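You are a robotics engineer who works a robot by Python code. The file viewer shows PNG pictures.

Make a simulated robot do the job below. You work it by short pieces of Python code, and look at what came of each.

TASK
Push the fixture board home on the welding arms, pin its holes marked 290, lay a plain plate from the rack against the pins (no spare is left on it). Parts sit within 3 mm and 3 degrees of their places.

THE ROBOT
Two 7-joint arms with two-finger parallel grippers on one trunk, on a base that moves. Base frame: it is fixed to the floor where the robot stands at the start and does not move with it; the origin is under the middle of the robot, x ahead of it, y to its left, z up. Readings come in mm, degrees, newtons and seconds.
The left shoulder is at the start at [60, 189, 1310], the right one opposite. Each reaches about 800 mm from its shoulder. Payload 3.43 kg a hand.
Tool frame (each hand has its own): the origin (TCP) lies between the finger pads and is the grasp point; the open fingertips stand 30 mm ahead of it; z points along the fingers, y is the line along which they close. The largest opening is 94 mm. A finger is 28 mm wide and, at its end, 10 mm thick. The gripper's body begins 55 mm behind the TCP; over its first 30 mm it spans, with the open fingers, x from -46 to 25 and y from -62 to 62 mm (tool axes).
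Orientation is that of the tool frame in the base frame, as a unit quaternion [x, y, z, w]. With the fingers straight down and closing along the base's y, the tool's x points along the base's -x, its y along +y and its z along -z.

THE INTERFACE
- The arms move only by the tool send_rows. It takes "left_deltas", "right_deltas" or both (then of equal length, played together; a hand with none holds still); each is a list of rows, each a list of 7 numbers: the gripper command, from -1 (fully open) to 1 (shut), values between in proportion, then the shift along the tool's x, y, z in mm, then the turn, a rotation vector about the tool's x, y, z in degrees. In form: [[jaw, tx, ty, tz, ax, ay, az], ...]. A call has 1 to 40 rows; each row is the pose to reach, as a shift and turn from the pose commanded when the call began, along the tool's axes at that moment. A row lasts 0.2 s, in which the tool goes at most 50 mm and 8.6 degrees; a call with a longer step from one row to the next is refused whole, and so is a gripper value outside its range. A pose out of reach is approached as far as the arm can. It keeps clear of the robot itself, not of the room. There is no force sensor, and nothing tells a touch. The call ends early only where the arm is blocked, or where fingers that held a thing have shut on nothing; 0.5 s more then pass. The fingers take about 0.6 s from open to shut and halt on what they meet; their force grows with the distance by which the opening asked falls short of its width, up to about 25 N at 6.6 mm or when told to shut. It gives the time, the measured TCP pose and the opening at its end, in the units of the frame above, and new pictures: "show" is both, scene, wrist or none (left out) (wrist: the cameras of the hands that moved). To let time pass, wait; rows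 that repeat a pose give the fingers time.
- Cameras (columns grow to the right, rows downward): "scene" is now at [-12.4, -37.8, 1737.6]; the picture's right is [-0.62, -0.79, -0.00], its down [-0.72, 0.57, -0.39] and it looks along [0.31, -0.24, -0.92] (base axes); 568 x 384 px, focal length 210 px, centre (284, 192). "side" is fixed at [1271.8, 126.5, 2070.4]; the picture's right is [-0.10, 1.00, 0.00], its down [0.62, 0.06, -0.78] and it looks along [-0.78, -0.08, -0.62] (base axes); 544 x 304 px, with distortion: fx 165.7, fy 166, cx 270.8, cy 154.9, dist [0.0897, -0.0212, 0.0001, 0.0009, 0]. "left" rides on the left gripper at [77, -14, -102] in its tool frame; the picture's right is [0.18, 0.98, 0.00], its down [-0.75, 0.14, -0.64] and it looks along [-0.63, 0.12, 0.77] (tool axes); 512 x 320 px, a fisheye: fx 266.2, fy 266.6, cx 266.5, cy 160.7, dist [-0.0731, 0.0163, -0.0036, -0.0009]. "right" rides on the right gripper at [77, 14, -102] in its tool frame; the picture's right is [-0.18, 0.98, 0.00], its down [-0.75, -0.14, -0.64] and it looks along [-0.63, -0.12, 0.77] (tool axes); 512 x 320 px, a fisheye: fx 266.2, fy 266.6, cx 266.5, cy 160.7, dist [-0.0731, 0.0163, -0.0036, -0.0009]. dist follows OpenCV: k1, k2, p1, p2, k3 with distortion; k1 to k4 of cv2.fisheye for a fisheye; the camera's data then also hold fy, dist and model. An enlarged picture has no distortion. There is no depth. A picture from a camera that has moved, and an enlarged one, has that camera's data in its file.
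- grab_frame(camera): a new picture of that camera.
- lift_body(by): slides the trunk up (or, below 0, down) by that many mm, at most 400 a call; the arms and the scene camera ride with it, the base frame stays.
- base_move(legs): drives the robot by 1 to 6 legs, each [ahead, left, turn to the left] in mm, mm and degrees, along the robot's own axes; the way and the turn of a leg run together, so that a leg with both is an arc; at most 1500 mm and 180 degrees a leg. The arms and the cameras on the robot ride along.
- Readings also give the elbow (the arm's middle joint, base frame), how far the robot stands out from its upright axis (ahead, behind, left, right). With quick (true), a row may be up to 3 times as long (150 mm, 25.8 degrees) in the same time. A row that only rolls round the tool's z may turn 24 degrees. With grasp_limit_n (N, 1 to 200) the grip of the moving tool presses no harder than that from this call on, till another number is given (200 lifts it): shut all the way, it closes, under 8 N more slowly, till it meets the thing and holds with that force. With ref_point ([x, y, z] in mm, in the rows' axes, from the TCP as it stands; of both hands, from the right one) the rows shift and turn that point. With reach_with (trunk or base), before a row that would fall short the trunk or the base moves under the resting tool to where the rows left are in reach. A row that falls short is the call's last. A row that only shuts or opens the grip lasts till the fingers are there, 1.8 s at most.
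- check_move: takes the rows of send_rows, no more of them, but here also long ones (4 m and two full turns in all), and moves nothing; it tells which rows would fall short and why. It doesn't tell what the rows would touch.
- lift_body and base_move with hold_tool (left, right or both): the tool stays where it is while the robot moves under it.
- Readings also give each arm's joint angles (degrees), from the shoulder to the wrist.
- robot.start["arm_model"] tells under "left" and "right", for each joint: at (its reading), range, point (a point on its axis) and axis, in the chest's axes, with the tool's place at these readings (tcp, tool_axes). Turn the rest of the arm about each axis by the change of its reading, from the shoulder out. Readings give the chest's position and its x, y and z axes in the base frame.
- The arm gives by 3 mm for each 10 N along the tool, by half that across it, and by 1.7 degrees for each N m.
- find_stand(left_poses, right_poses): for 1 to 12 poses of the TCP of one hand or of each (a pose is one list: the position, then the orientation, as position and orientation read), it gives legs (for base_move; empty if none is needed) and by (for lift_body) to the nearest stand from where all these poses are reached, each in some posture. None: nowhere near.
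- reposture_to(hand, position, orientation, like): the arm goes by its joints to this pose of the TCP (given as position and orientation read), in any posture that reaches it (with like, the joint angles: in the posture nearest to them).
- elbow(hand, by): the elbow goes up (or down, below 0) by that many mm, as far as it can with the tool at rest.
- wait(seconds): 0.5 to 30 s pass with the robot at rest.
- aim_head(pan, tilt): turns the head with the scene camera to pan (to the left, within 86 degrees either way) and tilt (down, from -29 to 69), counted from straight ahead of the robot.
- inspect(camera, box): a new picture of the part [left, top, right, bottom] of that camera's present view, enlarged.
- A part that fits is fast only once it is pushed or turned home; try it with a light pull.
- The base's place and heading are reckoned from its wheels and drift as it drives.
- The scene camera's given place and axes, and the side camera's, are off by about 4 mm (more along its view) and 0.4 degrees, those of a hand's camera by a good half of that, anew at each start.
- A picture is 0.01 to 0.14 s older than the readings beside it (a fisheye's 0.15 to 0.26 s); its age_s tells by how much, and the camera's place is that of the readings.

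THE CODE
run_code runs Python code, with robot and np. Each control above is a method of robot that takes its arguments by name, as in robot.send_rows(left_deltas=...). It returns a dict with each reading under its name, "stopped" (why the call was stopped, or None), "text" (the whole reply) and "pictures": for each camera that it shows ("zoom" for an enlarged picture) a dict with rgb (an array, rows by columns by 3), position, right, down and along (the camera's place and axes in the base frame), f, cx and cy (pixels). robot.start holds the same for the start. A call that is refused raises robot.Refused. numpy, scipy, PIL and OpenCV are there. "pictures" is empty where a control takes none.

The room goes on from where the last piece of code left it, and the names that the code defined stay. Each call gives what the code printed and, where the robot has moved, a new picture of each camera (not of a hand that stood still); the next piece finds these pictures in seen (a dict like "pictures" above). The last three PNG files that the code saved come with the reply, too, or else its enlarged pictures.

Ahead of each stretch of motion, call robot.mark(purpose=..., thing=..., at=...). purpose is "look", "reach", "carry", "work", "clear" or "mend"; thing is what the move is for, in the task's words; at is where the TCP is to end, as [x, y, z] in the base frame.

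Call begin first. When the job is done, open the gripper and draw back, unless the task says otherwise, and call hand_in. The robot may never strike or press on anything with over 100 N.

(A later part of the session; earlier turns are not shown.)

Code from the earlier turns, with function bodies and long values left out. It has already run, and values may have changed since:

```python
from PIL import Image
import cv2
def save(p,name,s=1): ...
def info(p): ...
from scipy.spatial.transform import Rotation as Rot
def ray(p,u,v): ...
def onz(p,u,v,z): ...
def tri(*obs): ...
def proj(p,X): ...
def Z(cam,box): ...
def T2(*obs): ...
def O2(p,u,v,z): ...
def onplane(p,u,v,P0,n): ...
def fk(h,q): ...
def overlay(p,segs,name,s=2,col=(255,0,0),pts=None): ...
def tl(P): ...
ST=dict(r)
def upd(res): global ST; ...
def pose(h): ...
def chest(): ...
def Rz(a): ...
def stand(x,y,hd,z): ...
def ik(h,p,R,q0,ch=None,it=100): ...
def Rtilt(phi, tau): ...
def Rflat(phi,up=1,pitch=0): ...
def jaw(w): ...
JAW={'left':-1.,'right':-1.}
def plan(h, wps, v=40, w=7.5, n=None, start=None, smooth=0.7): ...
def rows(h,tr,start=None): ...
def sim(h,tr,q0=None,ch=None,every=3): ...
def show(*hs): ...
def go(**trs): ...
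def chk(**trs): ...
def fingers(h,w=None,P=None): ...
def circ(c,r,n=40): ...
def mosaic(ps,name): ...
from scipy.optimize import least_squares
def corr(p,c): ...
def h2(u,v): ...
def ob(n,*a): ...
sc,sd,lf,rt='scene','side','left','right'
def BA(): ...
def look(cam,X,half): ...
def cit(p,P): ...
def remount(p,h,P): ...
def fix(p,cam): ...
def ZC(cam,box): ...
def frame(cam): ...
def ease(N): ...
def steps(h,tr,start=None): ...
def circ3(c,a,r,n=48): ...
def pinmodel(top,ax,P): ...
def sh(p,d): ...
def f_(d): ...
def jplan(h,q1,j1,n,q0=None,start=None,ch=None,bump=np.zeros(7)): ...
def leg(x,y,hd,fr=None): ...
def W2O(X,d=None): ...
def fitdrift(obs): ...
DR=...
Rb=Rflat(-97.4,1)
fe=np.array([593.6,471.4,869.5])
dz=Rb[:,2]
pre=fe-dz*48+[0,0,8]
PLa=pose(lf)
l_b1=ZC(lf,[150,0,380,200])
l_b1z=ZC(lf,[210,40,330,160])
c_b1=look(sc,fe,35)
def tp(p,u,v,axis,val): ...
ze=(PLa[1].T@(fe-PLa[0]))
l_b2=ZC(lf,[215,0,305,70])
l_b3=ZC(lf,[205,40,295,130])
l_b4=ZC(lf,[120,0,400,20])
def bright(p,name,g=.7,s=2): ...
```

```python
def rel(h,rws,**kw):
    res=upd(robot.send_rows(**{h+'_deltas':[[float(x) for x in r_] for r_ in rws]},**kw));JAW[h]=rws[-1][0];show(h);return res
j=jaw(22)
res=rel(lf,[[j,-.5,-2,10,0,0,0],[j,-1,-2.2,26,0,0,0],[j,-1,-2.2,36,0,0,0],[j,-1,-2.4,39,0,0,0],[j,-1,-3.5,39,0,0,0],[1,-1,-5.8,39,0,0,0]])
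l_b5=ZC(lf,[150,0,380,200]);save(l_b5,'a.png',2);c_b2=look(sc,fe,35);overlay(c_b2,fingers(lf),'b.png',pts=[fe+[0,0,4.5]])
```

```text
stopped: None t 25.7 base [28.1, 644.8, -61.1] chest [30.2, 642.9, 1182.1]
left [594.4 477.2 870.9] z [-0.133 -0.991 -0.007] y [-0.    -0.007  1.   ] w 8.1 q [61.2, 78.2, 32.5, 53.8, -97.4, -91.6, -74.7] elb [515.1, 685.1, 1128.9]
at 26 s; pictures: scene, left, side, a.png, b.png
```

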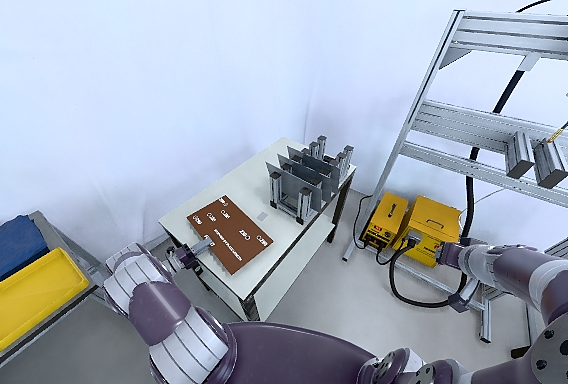

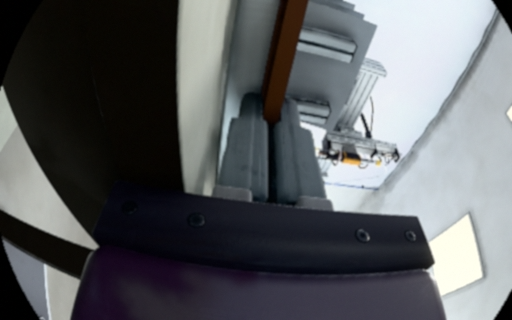

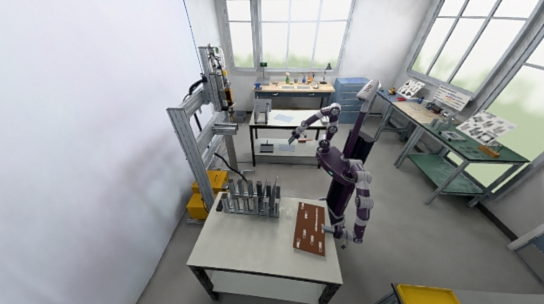

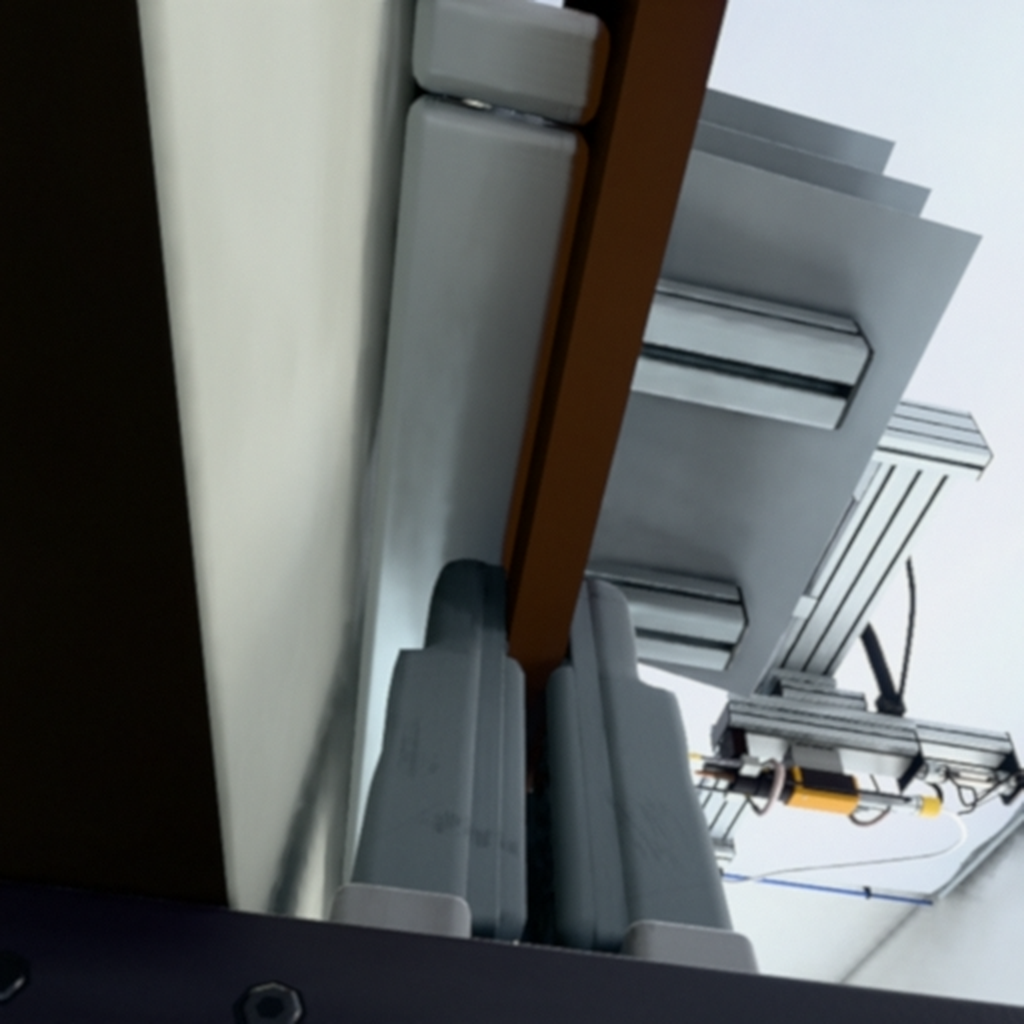

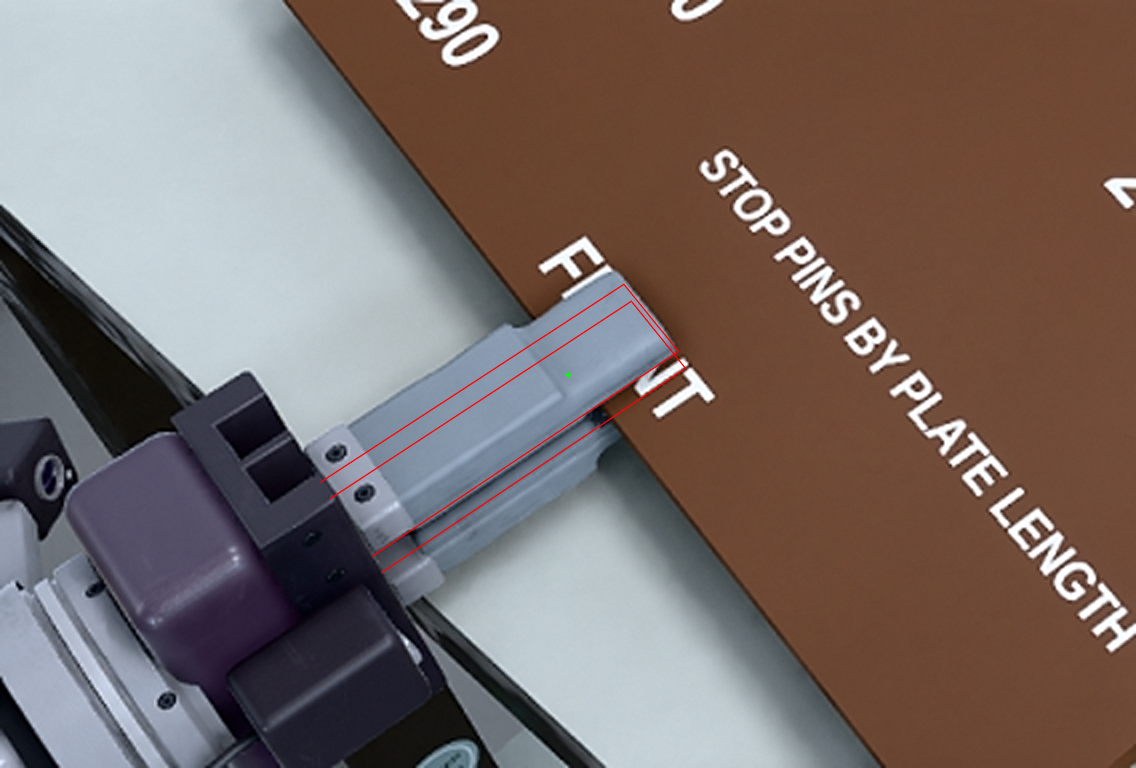

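```python
robot.mark(purpose='carry',thing='fixture board',at=[-322,-380,1187])
res=rel(lf,[[1,0,5,0,0,0,0],[1,0,15,0,0,0,0],[1,0,28,0,0,0,0],[1,0,35,0,0,0,0]])
cb3=ZC(sc,[150,185,290,300]);sb3=ZC(sd,[280,190,350,262]);l_b6=ZC(lf,[120,0,400,200])
overlay(cb3,fingers(lf),'a.png');save(sb3,'b.png',2);save(l_b6,'c.png',2)
```

```text
stopped: None t 27.0 base [28.1, 644.8, -61.1] chest [30.6, 643.9, 1182.4]
left [594.7 477.9 907.2] z [-0.133 -0.991 -0.032] y [-0.002 -0.032  0.999] w 9.0 q [61.4, 68.7, 35.5, 60.9, -97.8, -90.3, -75.1] elb [516.2, 683.6, 1164.7]
at 27 s; pictures: scene, left, side, a.png, b.png, c.png
```

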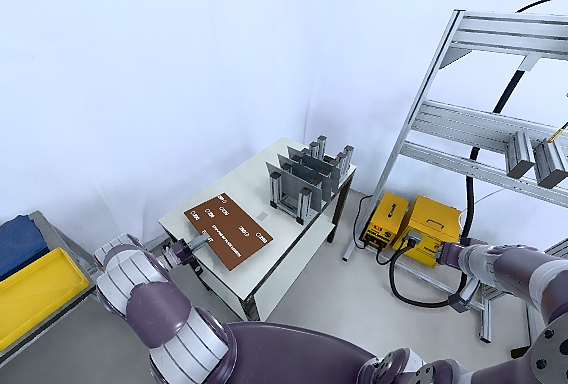

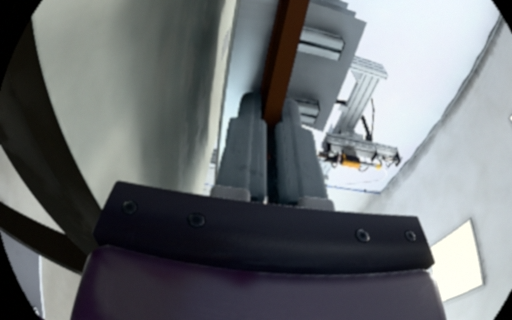

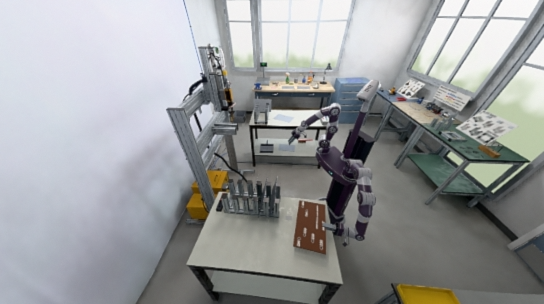

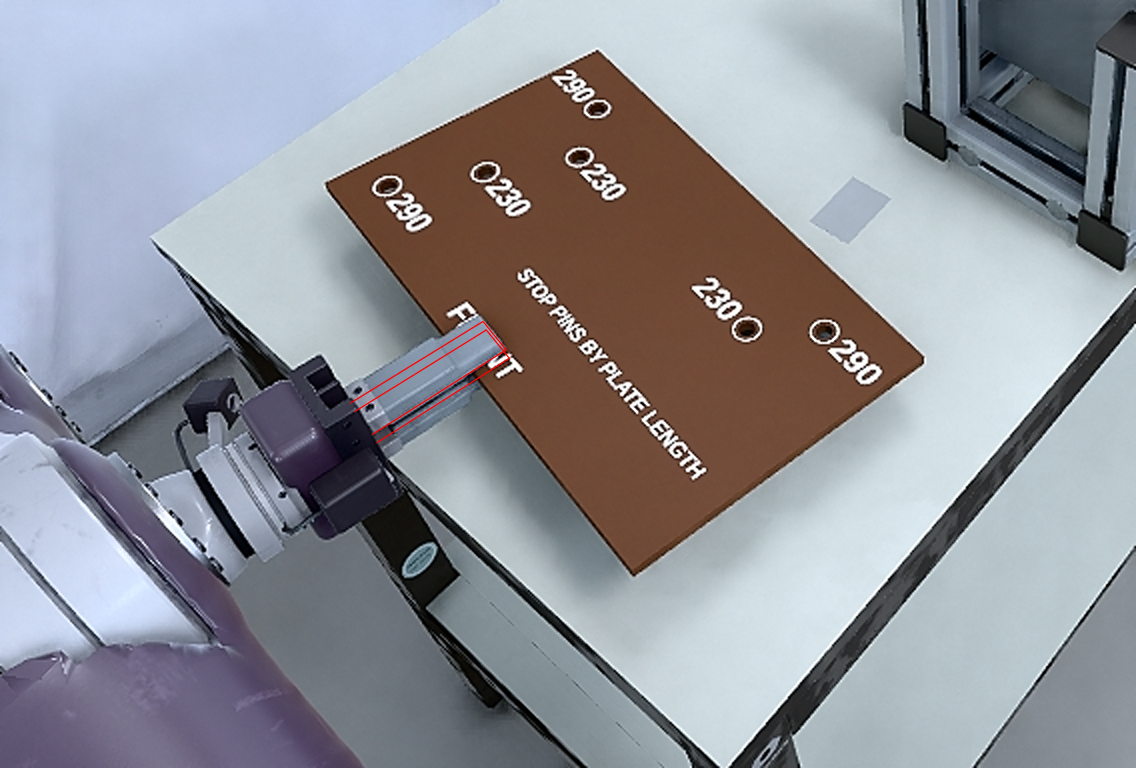

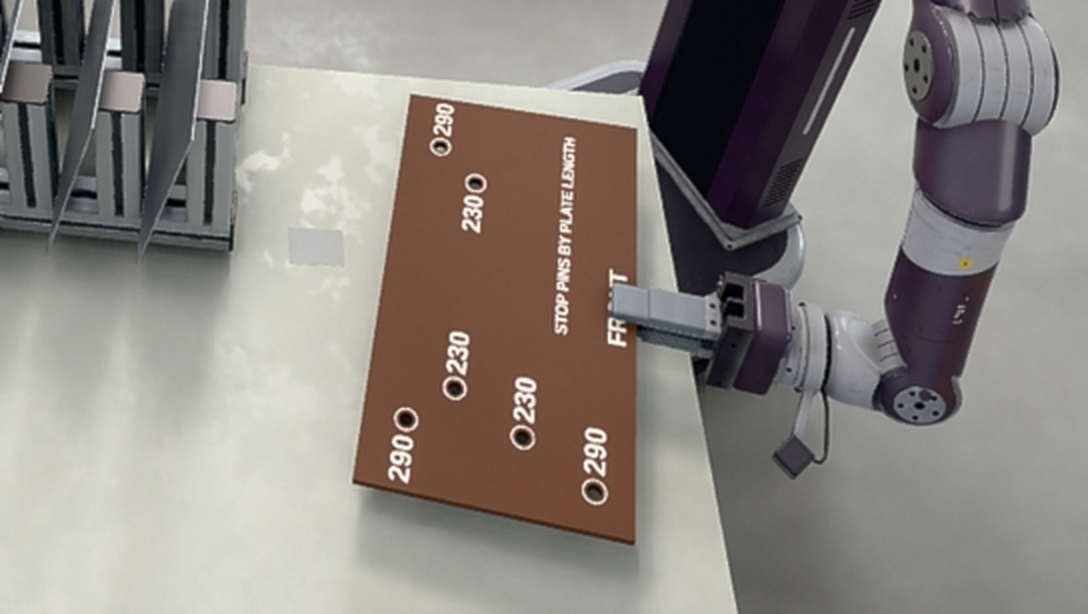

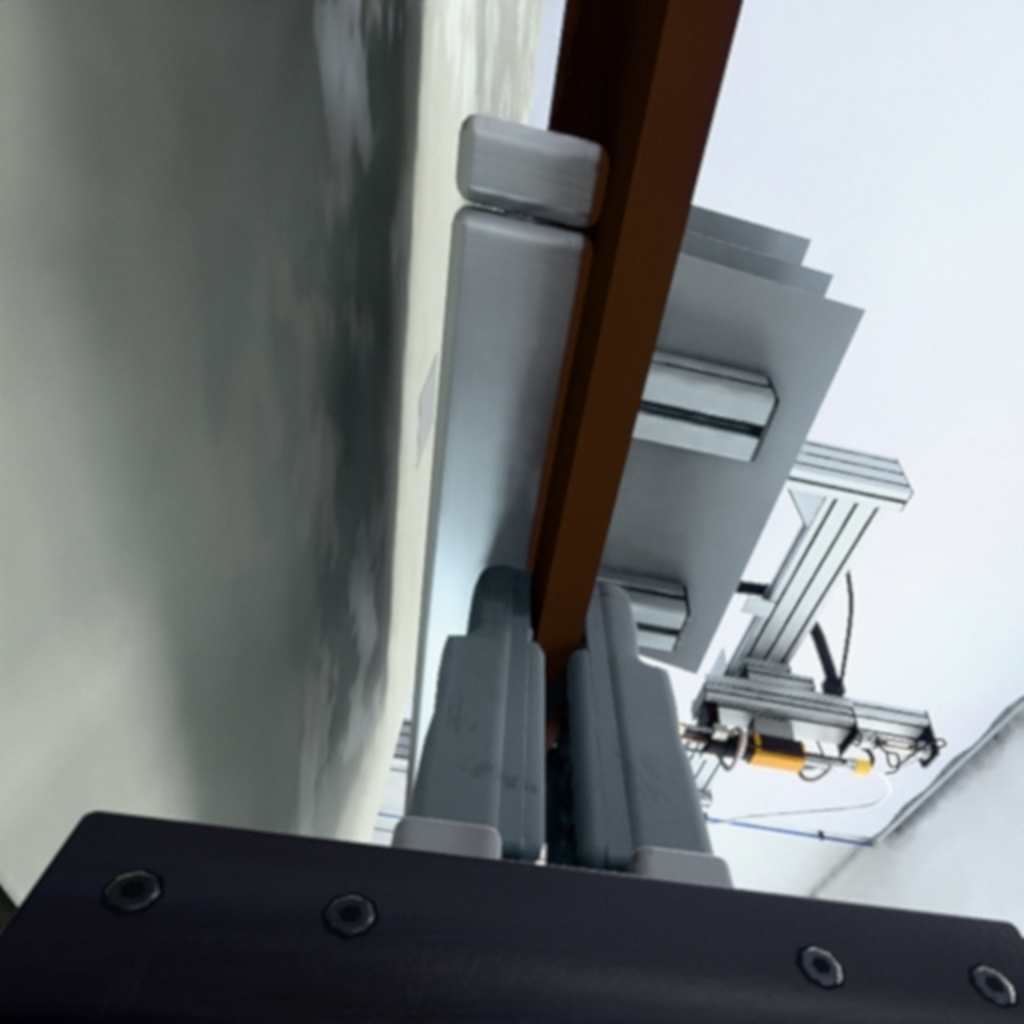

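```python
BM={'290a':(-130,-70),'290b':(130,-70),'290c':(155,75),'230a':(-97,-35),'230b':(97,-35),'230c':(125,20),'nb':(-185,-104),'fb':(185,-104),'ff':(185,104),'nf':(-185,104)}
def sideO(p):
    q=dict(p);q['position']=W2O(p['position'])
    for k in('right','down','along'): q[k]=Rz(DR[2])@p[k]
    return q
def fitboard(obs,x0):
    def f(x):
        R=Rot.from_rotvec(np.radians(x[3:])).as_matrix()
        return np.concatenate([proj(p,x[:3]+R@[*BM[n],0])[0]-h2(u,v) for p,n,u,v in obs])
    s=least_squares(f,x0);print('rms px',np.sqrt(np.mean(s.fun**2)).round(2));R=Rot.from_rotvec(np.radians(s.x[3:])).as_matrix()
    print('centre',s.x[:3].round(1),'yaw,pitchY,rollX',Rot.from_matrix(R).as_euler('ZYX',degrees=True).round(2));return s.x[:3],R
so=sideO(sb3)
Bc,BR=fitboard([(cb3,'290a',823,332),(cb3,'290b',597,108),(cb3,'290c',387,186),(cb3,'230a',747,329),(cb3,'230b',579,157),(cb3,'230c',485,173),
 (so,'290a',441,146),(so,'290b',406,418),(so,'290c',595,491),(so,'230a',476,183),(so,'230b',455,387),(so,'230c',523,436)],[580,368,900,0,0,-7])
p_,R_=pose(lf);BinT=(R_.T@(Bc-p_),R_.T@BR);print(BinT[0].round(1),BinT[1].round(3),'front edge in tool',R_.T@(Bc+BR@[0,104,-4]-p_))
for n in('nb','fb','ff','nf'): print(n,(Bc+BR@[*BM[n],0]).round(1))
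```

```text
rms px 0.2
centre [581.4 365.9 902. ] yaw,pitchY,rollX [-7.46 -0.09  4.45]
[  1.7  -1.5 112.9] [[ 1.    -0.003 -0.004]
 [ 0.004  0.045  0.999]
 [-0.003 -0.999  0.045]] front edge in tool [ 1.37809192 -0.82881486  8.79549682]
nb [384.5 287.1 893.7]
fb [751.4 239.1 894.2]
ff [778.3 444.7 910.4]
nf [411.4 492.8 909.8]
at 27 s; pictures: none, as the robot has not moved
```

```python
def rob2o(p,hd=0):
    x,y,h=ST['robot x, y, heading'];return Rz(h)@np.array(p,float)+[x,y,0],h+hd
pT,hT=rob2o([430,-30,1205],2.3)
tr=plan(lf,[([530,465,1060],Rflat(-92,1,3.5),1.),([380,385,1185],Rflat(-77,1,3.5),1.),(pT,Rflat(hT,1,3.0),1.)],v=30,smooth=1.5)
p_,R_=pose(lf);tr=[(p_+(tr[0][0]-p_)*.35,R_,1.)]+tr
print(steps(lf,tr));sim(lf,tr);chk(left=tr)
for p,R,j in tr[::3]: print([(p+R@(BinT[0]+BinT[1]@[*BM[n],-30])).round() for n in('nb','fb')])
```

```text
(23, np.float64(28.7), np.float64(2.4))
0 [593. 478. 912.] [ 61.  68.  36.  62. -97. -90. -75.] err 0.0 elb [ 518.  682. 1172.] wr [620. 681. 918.]
3 [567. 472. 973.] [ 60.  52.  42.  76. -94. -91. -80.] err 0.0 elb [ 506.  678. 1232.] wr [585. 676. 971.]
6 [ 529.  461. 1047.] [ 58.  34.  48.  93. -88. -93. -85.] err 0.0 elb [ 476.  670. 1304.] wr [ 535.  666. 1038.]
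9 [ 475.  435. 1105.] [ 51.  16.  51. 112. -76. -93. -90.] err 0.0 elb [ 426.  647. 1363.] wr [ 462.  640. 1093.]
12 [ 414.  402. 1155.] [ 34.   0.  51. 130. -53. -94. -91.] err 0.0 elb [ 355.  617. 1414.] wr [ 379.  604. 1143.]
15 [ 349.  361. 1186.] [ -1.  -8.  46. 141. -12. -92. -90.] err 0.0 elb [ 273.  594. 1443.] wr [ 292.  557. 1174.]
18 [ 282.  310. 1196.] [-36.  -5.  42. 134.  31. -85. -95.] err 0.0 elb [ 211.  574. 1447.] wr [ 200.  497. 1185.]
21 [ 219.  261. 1204.] [ -53.    6.   36.  119.   55.  -82. -106.] err 0.0 elb [ 166.  550. 1437.] wr [ 116.  438. 1193.]
22 [ 210.  254. 1205.] [ -54.    7.   35.  117.   58.  -82. -108.] err 0.0 elb [ 160.  546. 1434.] wr [ 104.  429. 1194.]
every row is in reach
[array([383., 289., 868.]), array([750., 241., 869.])]
[array([365., 273., 938.]), array([734., 241., 939.])]
[array([ 339.,  250., 1021.]), array([ 709.,  239., 1022.])]
[array([ 306.,  207., 1082.]), array([ 675.,  231., 1083.])]
[array([ 270.,  157., 1131.]), array([ 634.,  220., 1133.])]
[array([ 235.,  100., 1162.]), array([ 590.,  205., 1163.])]
[array([ 201.,   37., 1172.]), array([ 540.,  185., 1173.])]
[array([ 170.,  -19., 1179.]), array([ 489.,  168., 1180.])]
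at 27 s; pictures: scene, side
```

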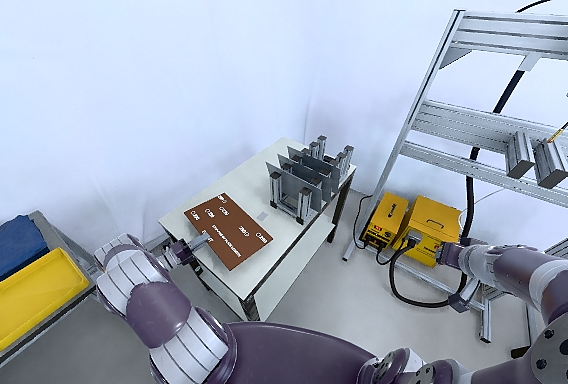

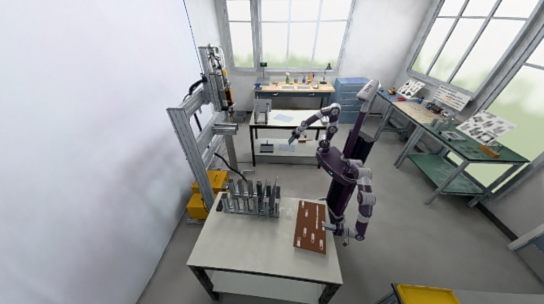

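```python
tr=plan(lf,[([555,445,1070],Rflat(-92,1,3.5),1.),([420,325,1190],Rflat(-77,1,3.5),1.),(pT,Rflat(hT,1,3.0),1.)],v=32,smooth=1.5)
tr=[(p_+(tr[0][0]-p_)*.35,R_,1.)]+tr
print(steps(lf,tr));sim(lf,tr)
lo=[(p+R@(BinT[0]+BinT[1]@[*BM[n],-30])) for n in('nb','fb') for p,R,j in tr]
assert all(x[2]>1110 or x[1]>150 for x in lo)
res=go(left=tr)
l_b7=ZC(lf,[120,0,400,200]);save(l_b7,'a.png',2)
```

```text
(22, np.float64(31.0), np.float64(2.5))
0 [593. 477. 912.] [ 61.  67.  36.  62. -97. -90. -75.] err 0.0 elb [ 518.  681. 1172.] wr [621. 680. 919.]
3 [577. 463. 981.] [ 59.  52.  41.  75. -92. -91. -78.] err 0.0 elb [ 507.  671. 1237.] wr [595. 667. 979.]
6 [ 548.  438. 1062.] [ 54.  33.  45.  92. -84. -92. -80.] err 0.0 elb [ 473.  653. 1313.] wr [ 552.  643. 1052.]
9 [ 497.  394. 1121.] [ 43.  16.  48. 109. -67. -91. -84.] err 0.0 elb [ 417.  620. 1373.] wr [ 481.  598. 1109.]
12 [ 437.  344. 1169.] [ 23.   2.  47. 123. -40. -87. -85.] err 0.0 elb [ 341.  591. 1419.] wr [ 398.  545. 1157.]
15 [ 361.  306. 1193.] [ -7.  -5.  45. 130.  -4. -83. -89.] err 0.0 elb [ 267.  579. 1441.] wr [ 298.  500. 1181.]
18 [ 274.  276. 1200.] [-39.  -2.  42. 125.  36. -81. -99.] err 0.0 elb [ 205.  564. 1441.] wr [ 186.  460. 1189.]
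21 [ 210.  254. 1205.] [ -54.    5.   38.  115.   58.  -81. -109.] err 0.0 elb [ 162.  549. 1432.] wr [ 104.  429. 1194.]
stopped: stopped in row 8 (left hand): the held thing left the tool; the commanded pose is now the measured one t 29.1 base [28.1, 644.8, -61.1] chest [29.9, 644.1, 1180.7]
left [ 537.8  438.4 1073. ] z [-0.004 -0.997  0.083] y [-0.001  0.083  0.997] w 0.1 q [54.1, 30.6, 46.5, 94.5, -82.5, -93.8, -81.9] elb [464.8, 652.8, 1320.0]
 err left [ 328.2  184.5 -132. ] [ -1.71  -0.57 -31.44]
at 29 s; pictures: scene, left, side, a.png
```

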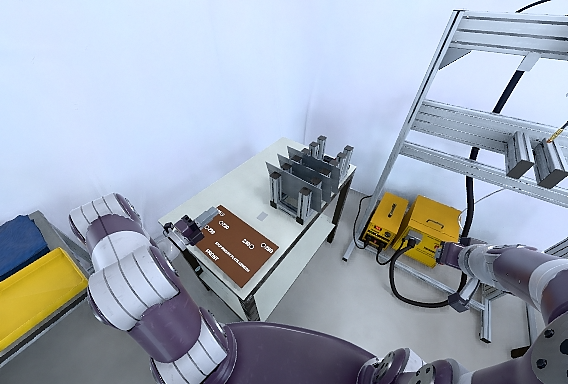

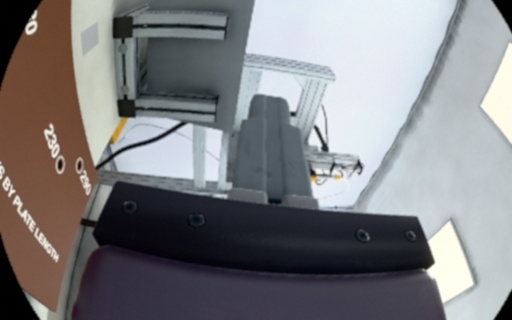

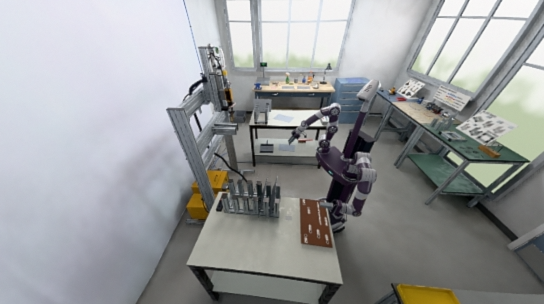

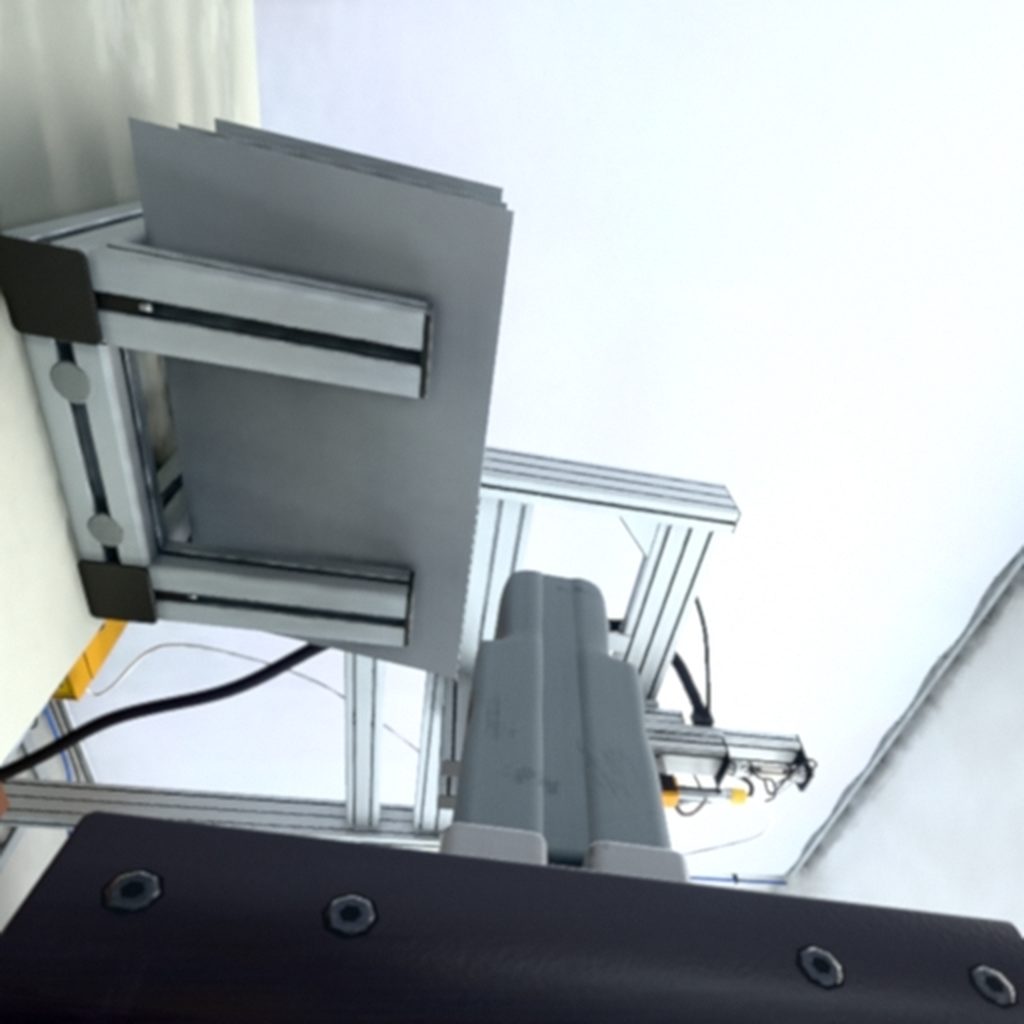

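```python
cb4=ZC(sc,[160,195,300,310]);sb4=ZC(sd,[280,190,350,262])
save(cb4,'a.png',2);save(sb4,'b.png',2);sr4=ZC(sd,[210,170,290,225]);save(sr4,'c.png',2)
```

```text
at 29 s; pictures: a.png, b.png, c.png
```

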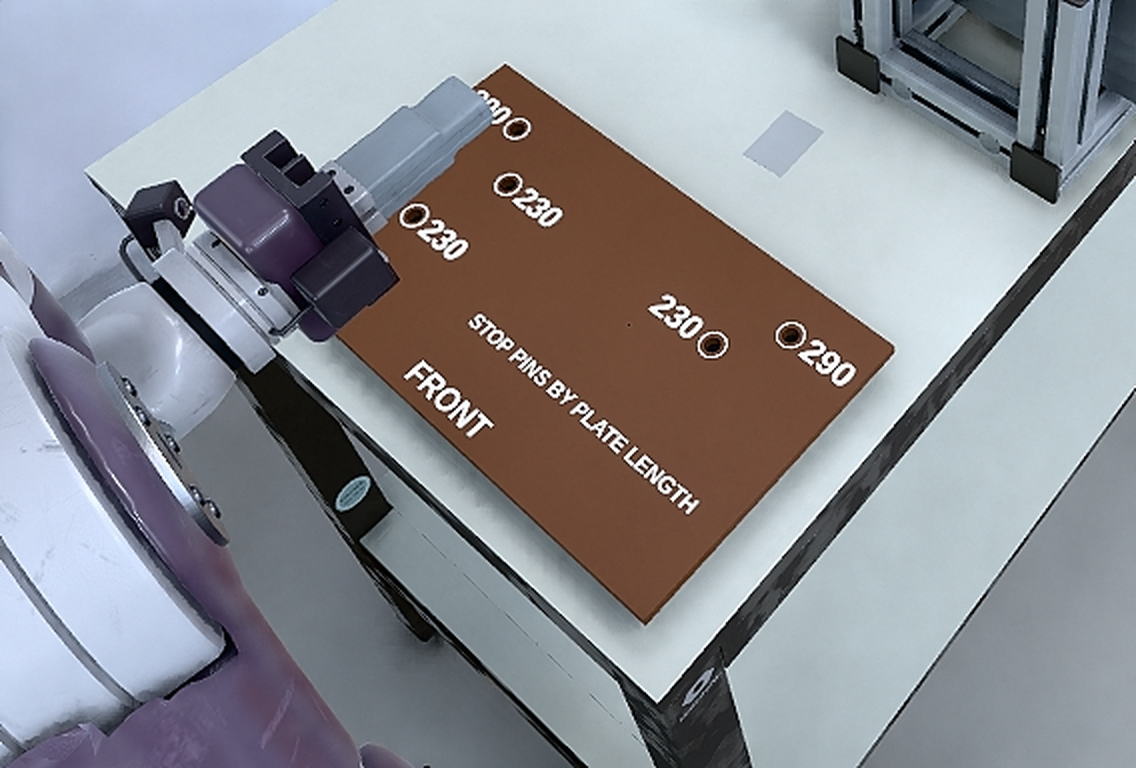

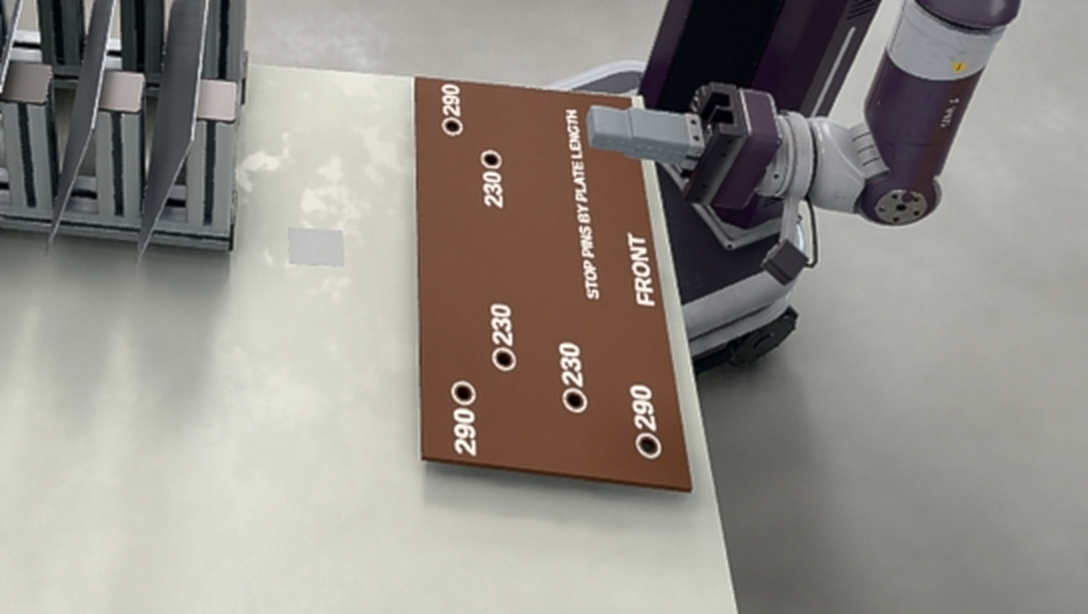

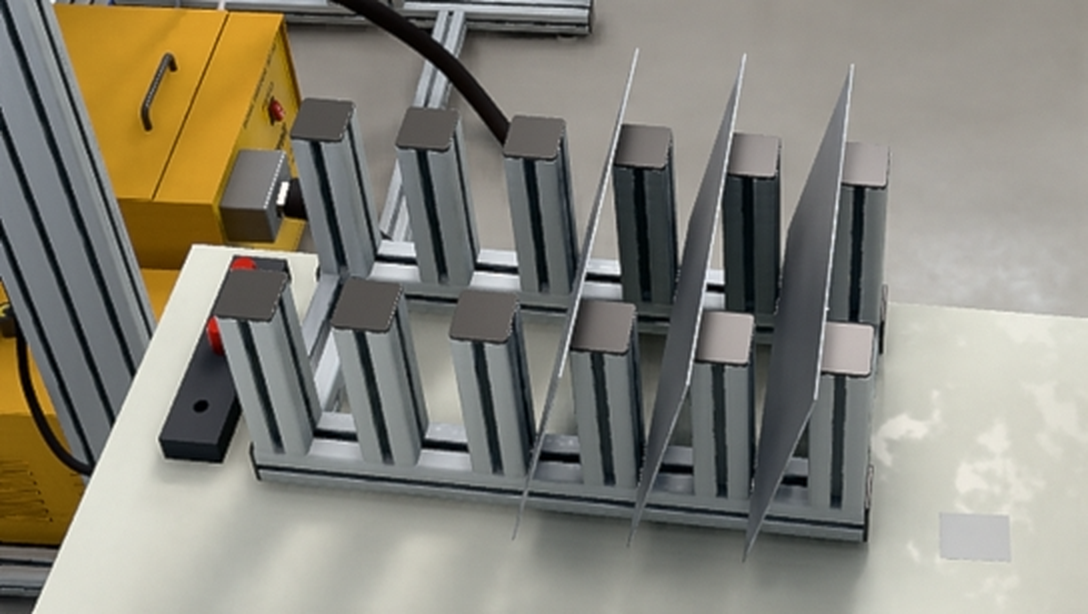

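```python
so=sideO(sb4)
Bc,BR=fitboard([(cb4,'290a',791,335),(cb4,'290b',517,128),(cb4,'230a',712,345),(cb4,'230b',508,185),(cb4,'230c',414,216),
 (so,'290a',452,126),(so,'290b',463,393),(so,'290c',648,445),(so,'230a',491,160),(so,'230b',504,359),(so,'230c',574,400)],[540,400,874,0,0,0])
for n in('nb','fb','ff','nf'): print(n,(Bc+BR@[*BM[n],0]).round(1))
print('near edge corners',O2(cb4,893,347,874),O2(cb4,648,621,874),'table near edge',O2(cb4,657,702,843.7),O2(cb4,900,416,843.7),O2(cb4,1135,137,843.7))
yawB=Rot.from_matrix(BR).as_euler('ZYX',degrees=True)[0]
WF=np.array([-320.3,-421,1182.5]);RW=Rz(2.3) # arms' front centre (world); board axes when home
Bhome=WF+RW@[0,30-104,8]
def tcp_for(Bcen): return Bcen+RW@[-185+32,0,-4]
for st in [stand(-640,40,-90,1260),stand(-660,40,-90,1182),stand(-660,40,-90,1260),stand(-640,40,-90,1300)]:
    q=np.array([-40,20,30,110,100,-100,-100.]);print(st[0])
    for d in(200,100,0):
        q,e=ik(lf,tcp_for(Bhome+RW@[0,d,0]),Rflat(2.3,1,2),q,st);print(d,q.round(),round(e,1))
    R=Rtilt(-60,35);q,e=ik(rt,Bhome+RW@[-130,-70,25]-R[:,2]*16,R,[0,20,10,100,0,45,0],st);print('H2',q.round(),round(e,1))
s_back2=ZC(sd,[240,90,340,175]);save(s_back2,'a.png',2)
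r_back=ZC(rt,[0,0,200,200]);save(r_back,'b.png',2)
```

```text
rms px 0.17
centre [533.3 398.4 873.1] yaw,pitchY,rollX [ 0.23 -0.14 -0.42]
nb [348.7 293.6 873.5]
fb [718.7 295.1 874.4]
ff [717.9 503.1 872.8]
nf [347.9 501.6 871.9]
near edge corners [348.9 294.6 874. ] [345.3 501.5 874. ] table near edge [322.4 522.1 843.7] [326.9 315.  843.7] [334.   40.2 843.7]
[-640.   40. 1260.]
200 [ -39.   36.   29.   96.  129. -104. -105.] 0.0
100 [ -30.   48.   21.   79.  118. -108. -118.] 0.0
0 [ -25.   68.    8.   54.  106. -112. -138.] 0.0
H2 [-36.  54.  -3.  52.  -5.  42.   9.] 0.0
[-660.   40. 1182.]
200 [ -36.   24.   26.  104.  125. -108. -112.] 0.0
100 [ -28.   37.   18.   86.  113. -110. -125.] 0.0
0 [ -23.   57.    8.   61.  103. -111. -143.] 0.0
H2 [-38.  61. -19.  48.  -5.  53.   9.] 12.5
[-660.   40. 1260.]
200 [ -36.   34.   31.   98.  127. -102. -104.] 0.0
100 [ -28.   47.   22.   81.  116. -107. -117.] 0.0
0 [ -23.   66.   10.   57.  106. -110. -136.] 0.0
H2 [-38.  59.  -5.  46.  -6.  46.  10.] 0.0
[-640.   40. 1300.]
200 [ -39.   42.   31.   92.  130. -102. -102.] 0.0
100 [ -30.   54.   22.   75.  118. -107. -115.] 0.0
0 [ -25.   74.    8.   50.  107. -111. -136.] 0.0
H2 [-36.  55.  -0.  55.  -6.  35.  10.] 0.0
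at 29 s; pictures: a.png, b.png
```

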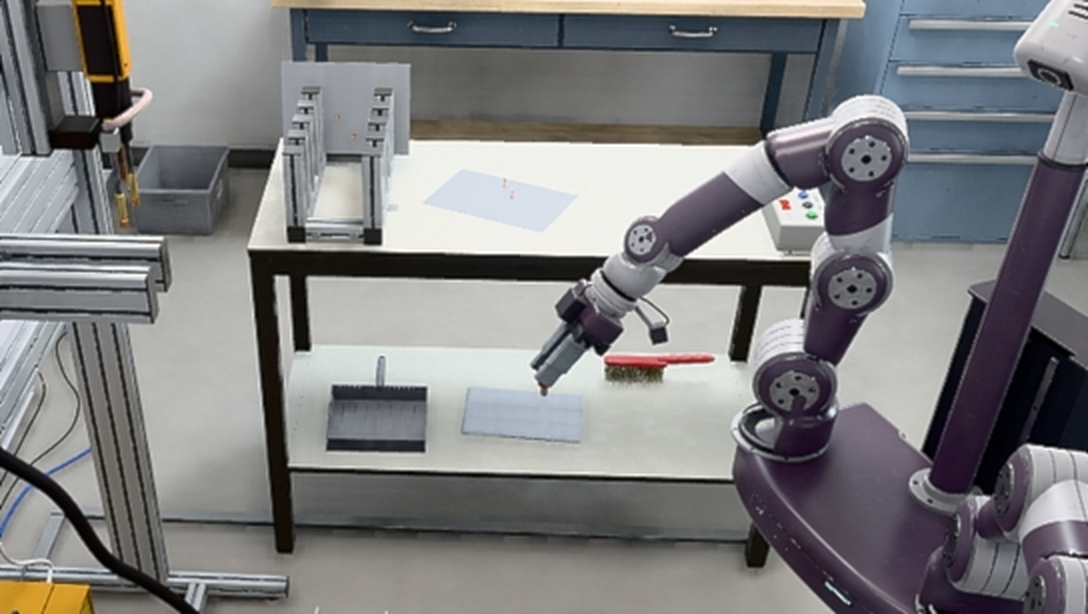

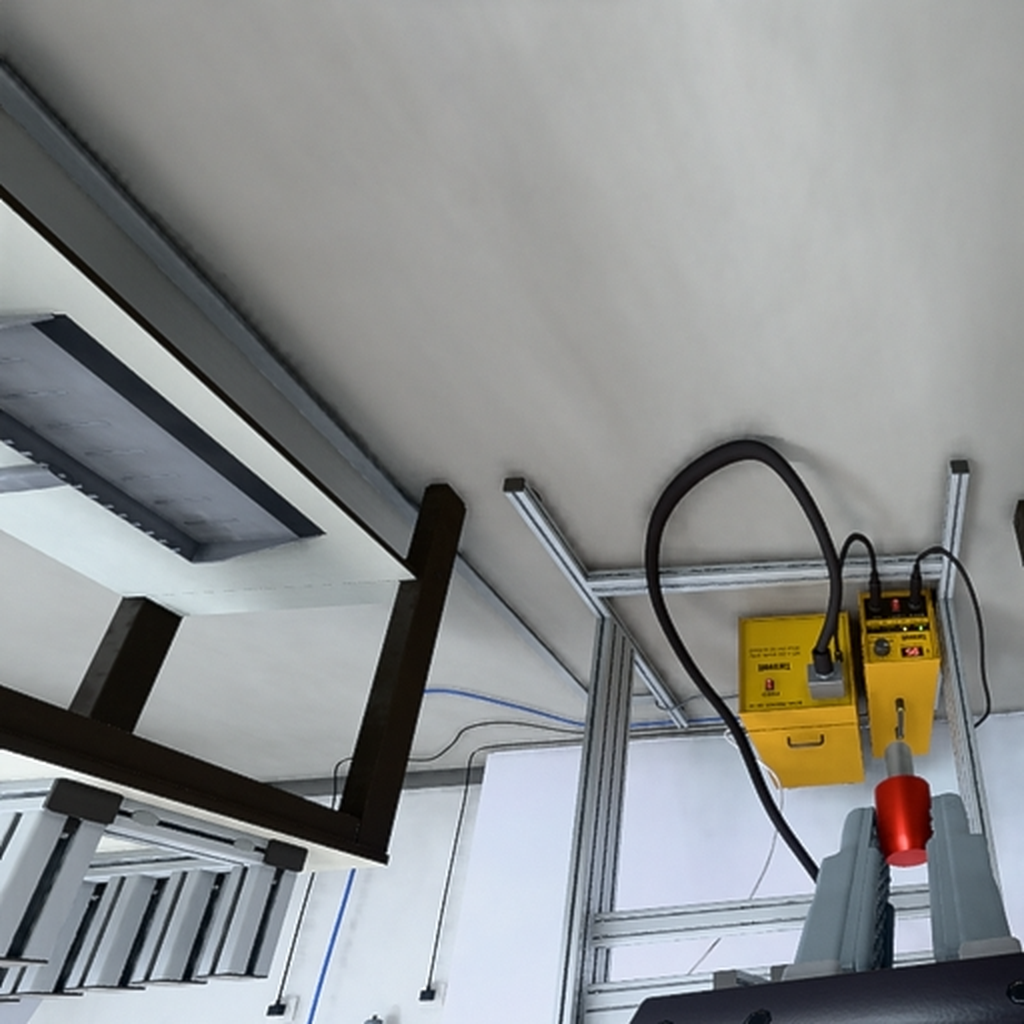

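```python
sb2o=sideO(s_back2)
print('back table corner',T2((sb2o,247,249),(r_back,388,862)),'leg',T2((sb2o,277,553),(r_back,467,505)),'rack',T2((sb2o,382,244),(r_back,57,779)),'foot',T2((sb2o,288,588),(r_back,514,484)))
print('duct',O2(r_back,5,60,0),O2(r_back,415,500,0),'edge',O2(sb2o,800,257,855))
Rs=Rflat(0.6,1,0.3);se=np.array([347.7,398,869.6])
pre=se-Rs[:,2]*48+[0,0,7]
JAW[lf]=1.
tr=plan(lf,[([420,420,1035],Rflat(-45,1,2),jaw(22)),([318,400,945],Rflat(-5,1,.3),jaw(22)),(pre,Rs,jaw(22))],smooth=1.0)
print(steps(lf,tr));sim(lf,tr,every=2);chk(left=tr)
```

```text
back table corner (array([-927.6, -453.1,  858. ]), [1.2, 1.2]) leg (array([-929.2, -448.4,    1.2]), [0.9, 0.9]) rack (array([-971.8, -174.4,  866.7]), [1.3, 1.3]) foot (array([-787.7, -391.2,   23.6]), [0.9, 0.9])
duct [-1059.8    -0.6     0. ] [-1027.3  -441.5     0. ] edge [-1038.4   688.    855. ]
(15, np.float64(31.1), np.float64(7.2))
0 [ 528.  437. 1070.] [ 53.  29.  49.  98. -78. -94. -86.] err 0.0 elb [ 461.  649. 1321.] wr [ 517.  641. 1054.]
2 [ 491.  431. 1058.] [ 45.  23.  58. 109. -57. -99. -98.] err 0.0 elb [ 441.  623. 1317.] wr [ 429.  626. 1045.]
4 [ 454.  425. 1046.] [  26.   21.   67.  114.  -25. -113.  -99.] err 0.0 elb [ 402.  559. 1299.] wr [ 345.  599. 1036.]
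6 [ 416.  419. 1028.] [  -9.   14.   80.  106.   29. -110.  -80.] err 0.0 elb [ 289.  500. 1287.] wr [ 268.  560. 1021.]
8 [379. 412. 999.] [-37.  21.  79.  94.  70. -97. -76.] err 0.0 elb [ 196.  478. 1265.] wr [200. 512. 994.]
10 [343. 405. 966.] [-48.  33.  73.  79.  94. -90. -85.] err 0.0 elb [ 149.  467. 1236.] wr [145. 458. 963.]
12 [313. 399. 917.] [-52.  50.  66.  63. 109. -91. -92.] err 0.0 elb [ 126.  454. 1185.] wr [108. 413. 916.]
14 [300. 397. 876.] [-53.  62.  60.  52. 115. -93. -95.] err 0.0 elb [ 120.  450. 1141.] wr [ 95. 395. 875.]
left hand would fall short: row 6, 7, 8, 9, 10, 11, 12, 13, 14, 15 (row 6: the arm would meet the robot's body; short by 15.0 mm and 5.0 degrees; another posture of the arm reaches the last pose; with reach_with the robot looks for a place from which the rows are in reach)
at 29 s; pictures: scene, side
```

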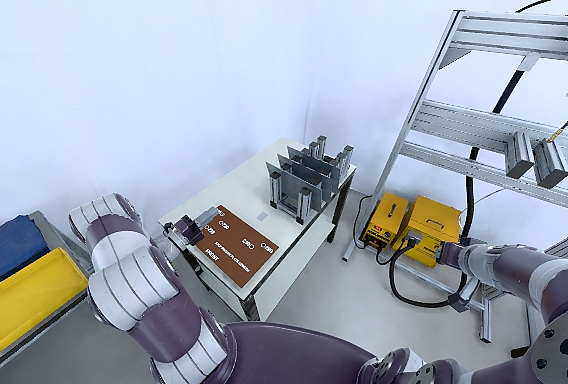

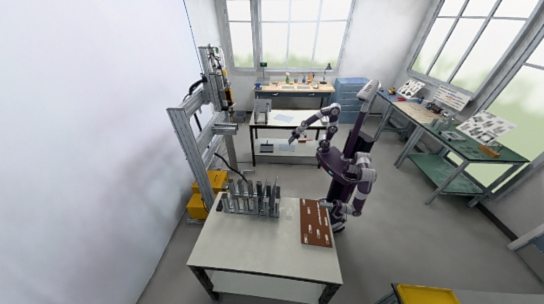

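```python
pre=se-Rs[:,2]*45+[0,0,7]
tr=plan(lf,[([505,330,1045],Rflat(-52,1,2),jaw(22)),([400,345,1000],Rflat(-14,1,1),jaw(22)),([308,392,945],Rflat(-1,1,.3),jaw(22)),(pre,Rs,jaw(22))],smooth=0.9)
print(steps(lf,tr));sim(lf,tr,every=1);chk(left=tr)
```

```text
(17, np.float64(35.4), np.float64(7.1))
0 [ 535.  428. 1070.] [ 51.  29.  48.  97. -77. -93. -84.] err 0.0 elb [ 462.  643. 1320.] wr [ 523.  632. 1054.]
1 [ 529.  408. 1065.] [ 46.  27.  51. 100. -64. -93. -89.] err 0.0 elb [ 452.  621. 1320.] wr [ 492.  610. 1051.]
2 [ 523.  388. 1060.] [ 38.  26.  53. 103. -50. -95. -92.] err 0.0 elb [ 439.  593. 1319.] wr [ 461.  584. 1048.]
3 [ 516.  368. 1055.] [ 29.  26.  54. 105. -34. -97. -93.] err 0.0 elb [ 422.  561. 1317.] wr [ 432.  555. 1044.]
4 [ 509.  350. 1049.] [ 19.  26.  55. 105. -17. -98. -92.] err 0.0 elb [ 399.  529. 1313.] wr [ 402.  525. 1041.]
5 [ 499.  338. 1043.] [  9.  27.  55. 105.   0. -99. -90.] err 0.0 elb [ 370.  499. 1308.] wr [ 371.  498. 1036.]
6 [ 483.  334. 1036.] [ -0.  29.  55. 104.  17. -99. -88.] err 0.0 elb [ 338.  475. 1302.] wr [ 336.  477. 1029.]
7 [ 464.  336. 1027.] [-10.  30.  56. 102.  34. -98. -85.] err 0.0 elb [ 303.  456. 1294.] wr [ 301.  460. 1022.]
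8 [ 445.  339. 1019.] [-19.  32.  55.  99.  50. -96. -85.] err 0.0 elb [ 268.  443. 1287.] wr [ 267.  442. 1014.]
9 [ 425.  342. 1010.] [-26.  35.  54.  96.  64. -93. -85.] err 0.0 elb [ 236.  434. 1278.] wr [ 236.  423. 1006.]
10 [ 403.  347. 1000.] [-32.  38.  53.  92.  77. -92. -87.] err 0.0 elb [ 208.  428. 1268.] wr [206. 406. 996.]
11 [377. 357. 986.] [-38.  42.  51.  88.  88. -91. -88.] err 0.0 elb [ 181.  425. 1254.] wr [176. 398. 983.]
12 [349. 371. 969.] [-44.  46.  51.  84.  98. -91. -89.] err 0.0 elb [ 154.  425. 1237.] wr [146. 396. 966.]
13 [325. 384. 947.] [-49.  51.  50.  79. 107. -90. -90.] err 0.0 elb [ 132.  427. 1216.] wr [120. 395. 946.]
14 [310. 392. 919.] [-51.  58.  48.  74. 112. -90. -90.] err 0.0 elb [ 119.  428. 1188.] wr [105. 396. 917.]
15 [305. 396. 891.] [-52.  64.  47.  68. 114. -90. -90.] err 0.0 elb [ 114.  428. 1160.] wr [100. 395. 890.]
16 [303. 398. 876.] [-52.  68.  46.  66. 114. -91. -90.] err 0.0 elb [ 113.  429. 1146.] wr [ 98. 395. 875.]
every row is in reach
at 29 s; pictures: scene, side
```

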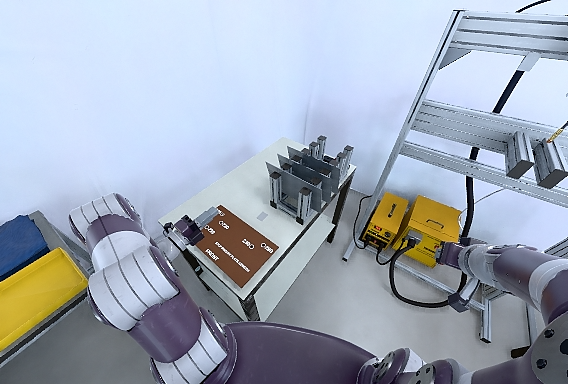

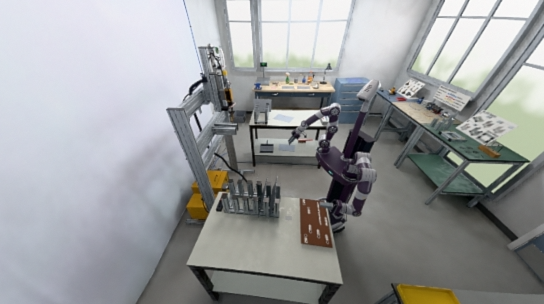

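```python
robot.mark(purpose='mend',thing='fixture board',at=[378,398,870])
res=go(left=tr)
PLb=pose(lf);l_c1=ZC(lf,[120,0,400,160]);l_c1z=ZC(lf,[210,40,330,160])
save(l_c1,'a.png',2);overlay(l_c1z,fingers(lf),'b.png');c_c1=look(sc,se,45);overlay(c_c1,fingers(lf),'c.png',pts=[se+[0,0,4.5]])
```

```text
stopped: None t 33.6 base [28.1, 644.8, -61.1] chest [28.1, 643.4, 1182.0]
left [304.5 396.6 875.4] z [1.    0.008 0.006] y [-0.006  0.002  1.   ] w 21.9 q [-51.9, 67.8, 46.2, 66.4, 113.6, -90.3, -89.6] elb [113.1, 425.6, 1145.5]
 err left [ 1.8 -0.9 -1. ] [-0.12 -0.04 -0.14]
at 34 s; pictures: scene, left, side, a.png, b.png, c.png
```

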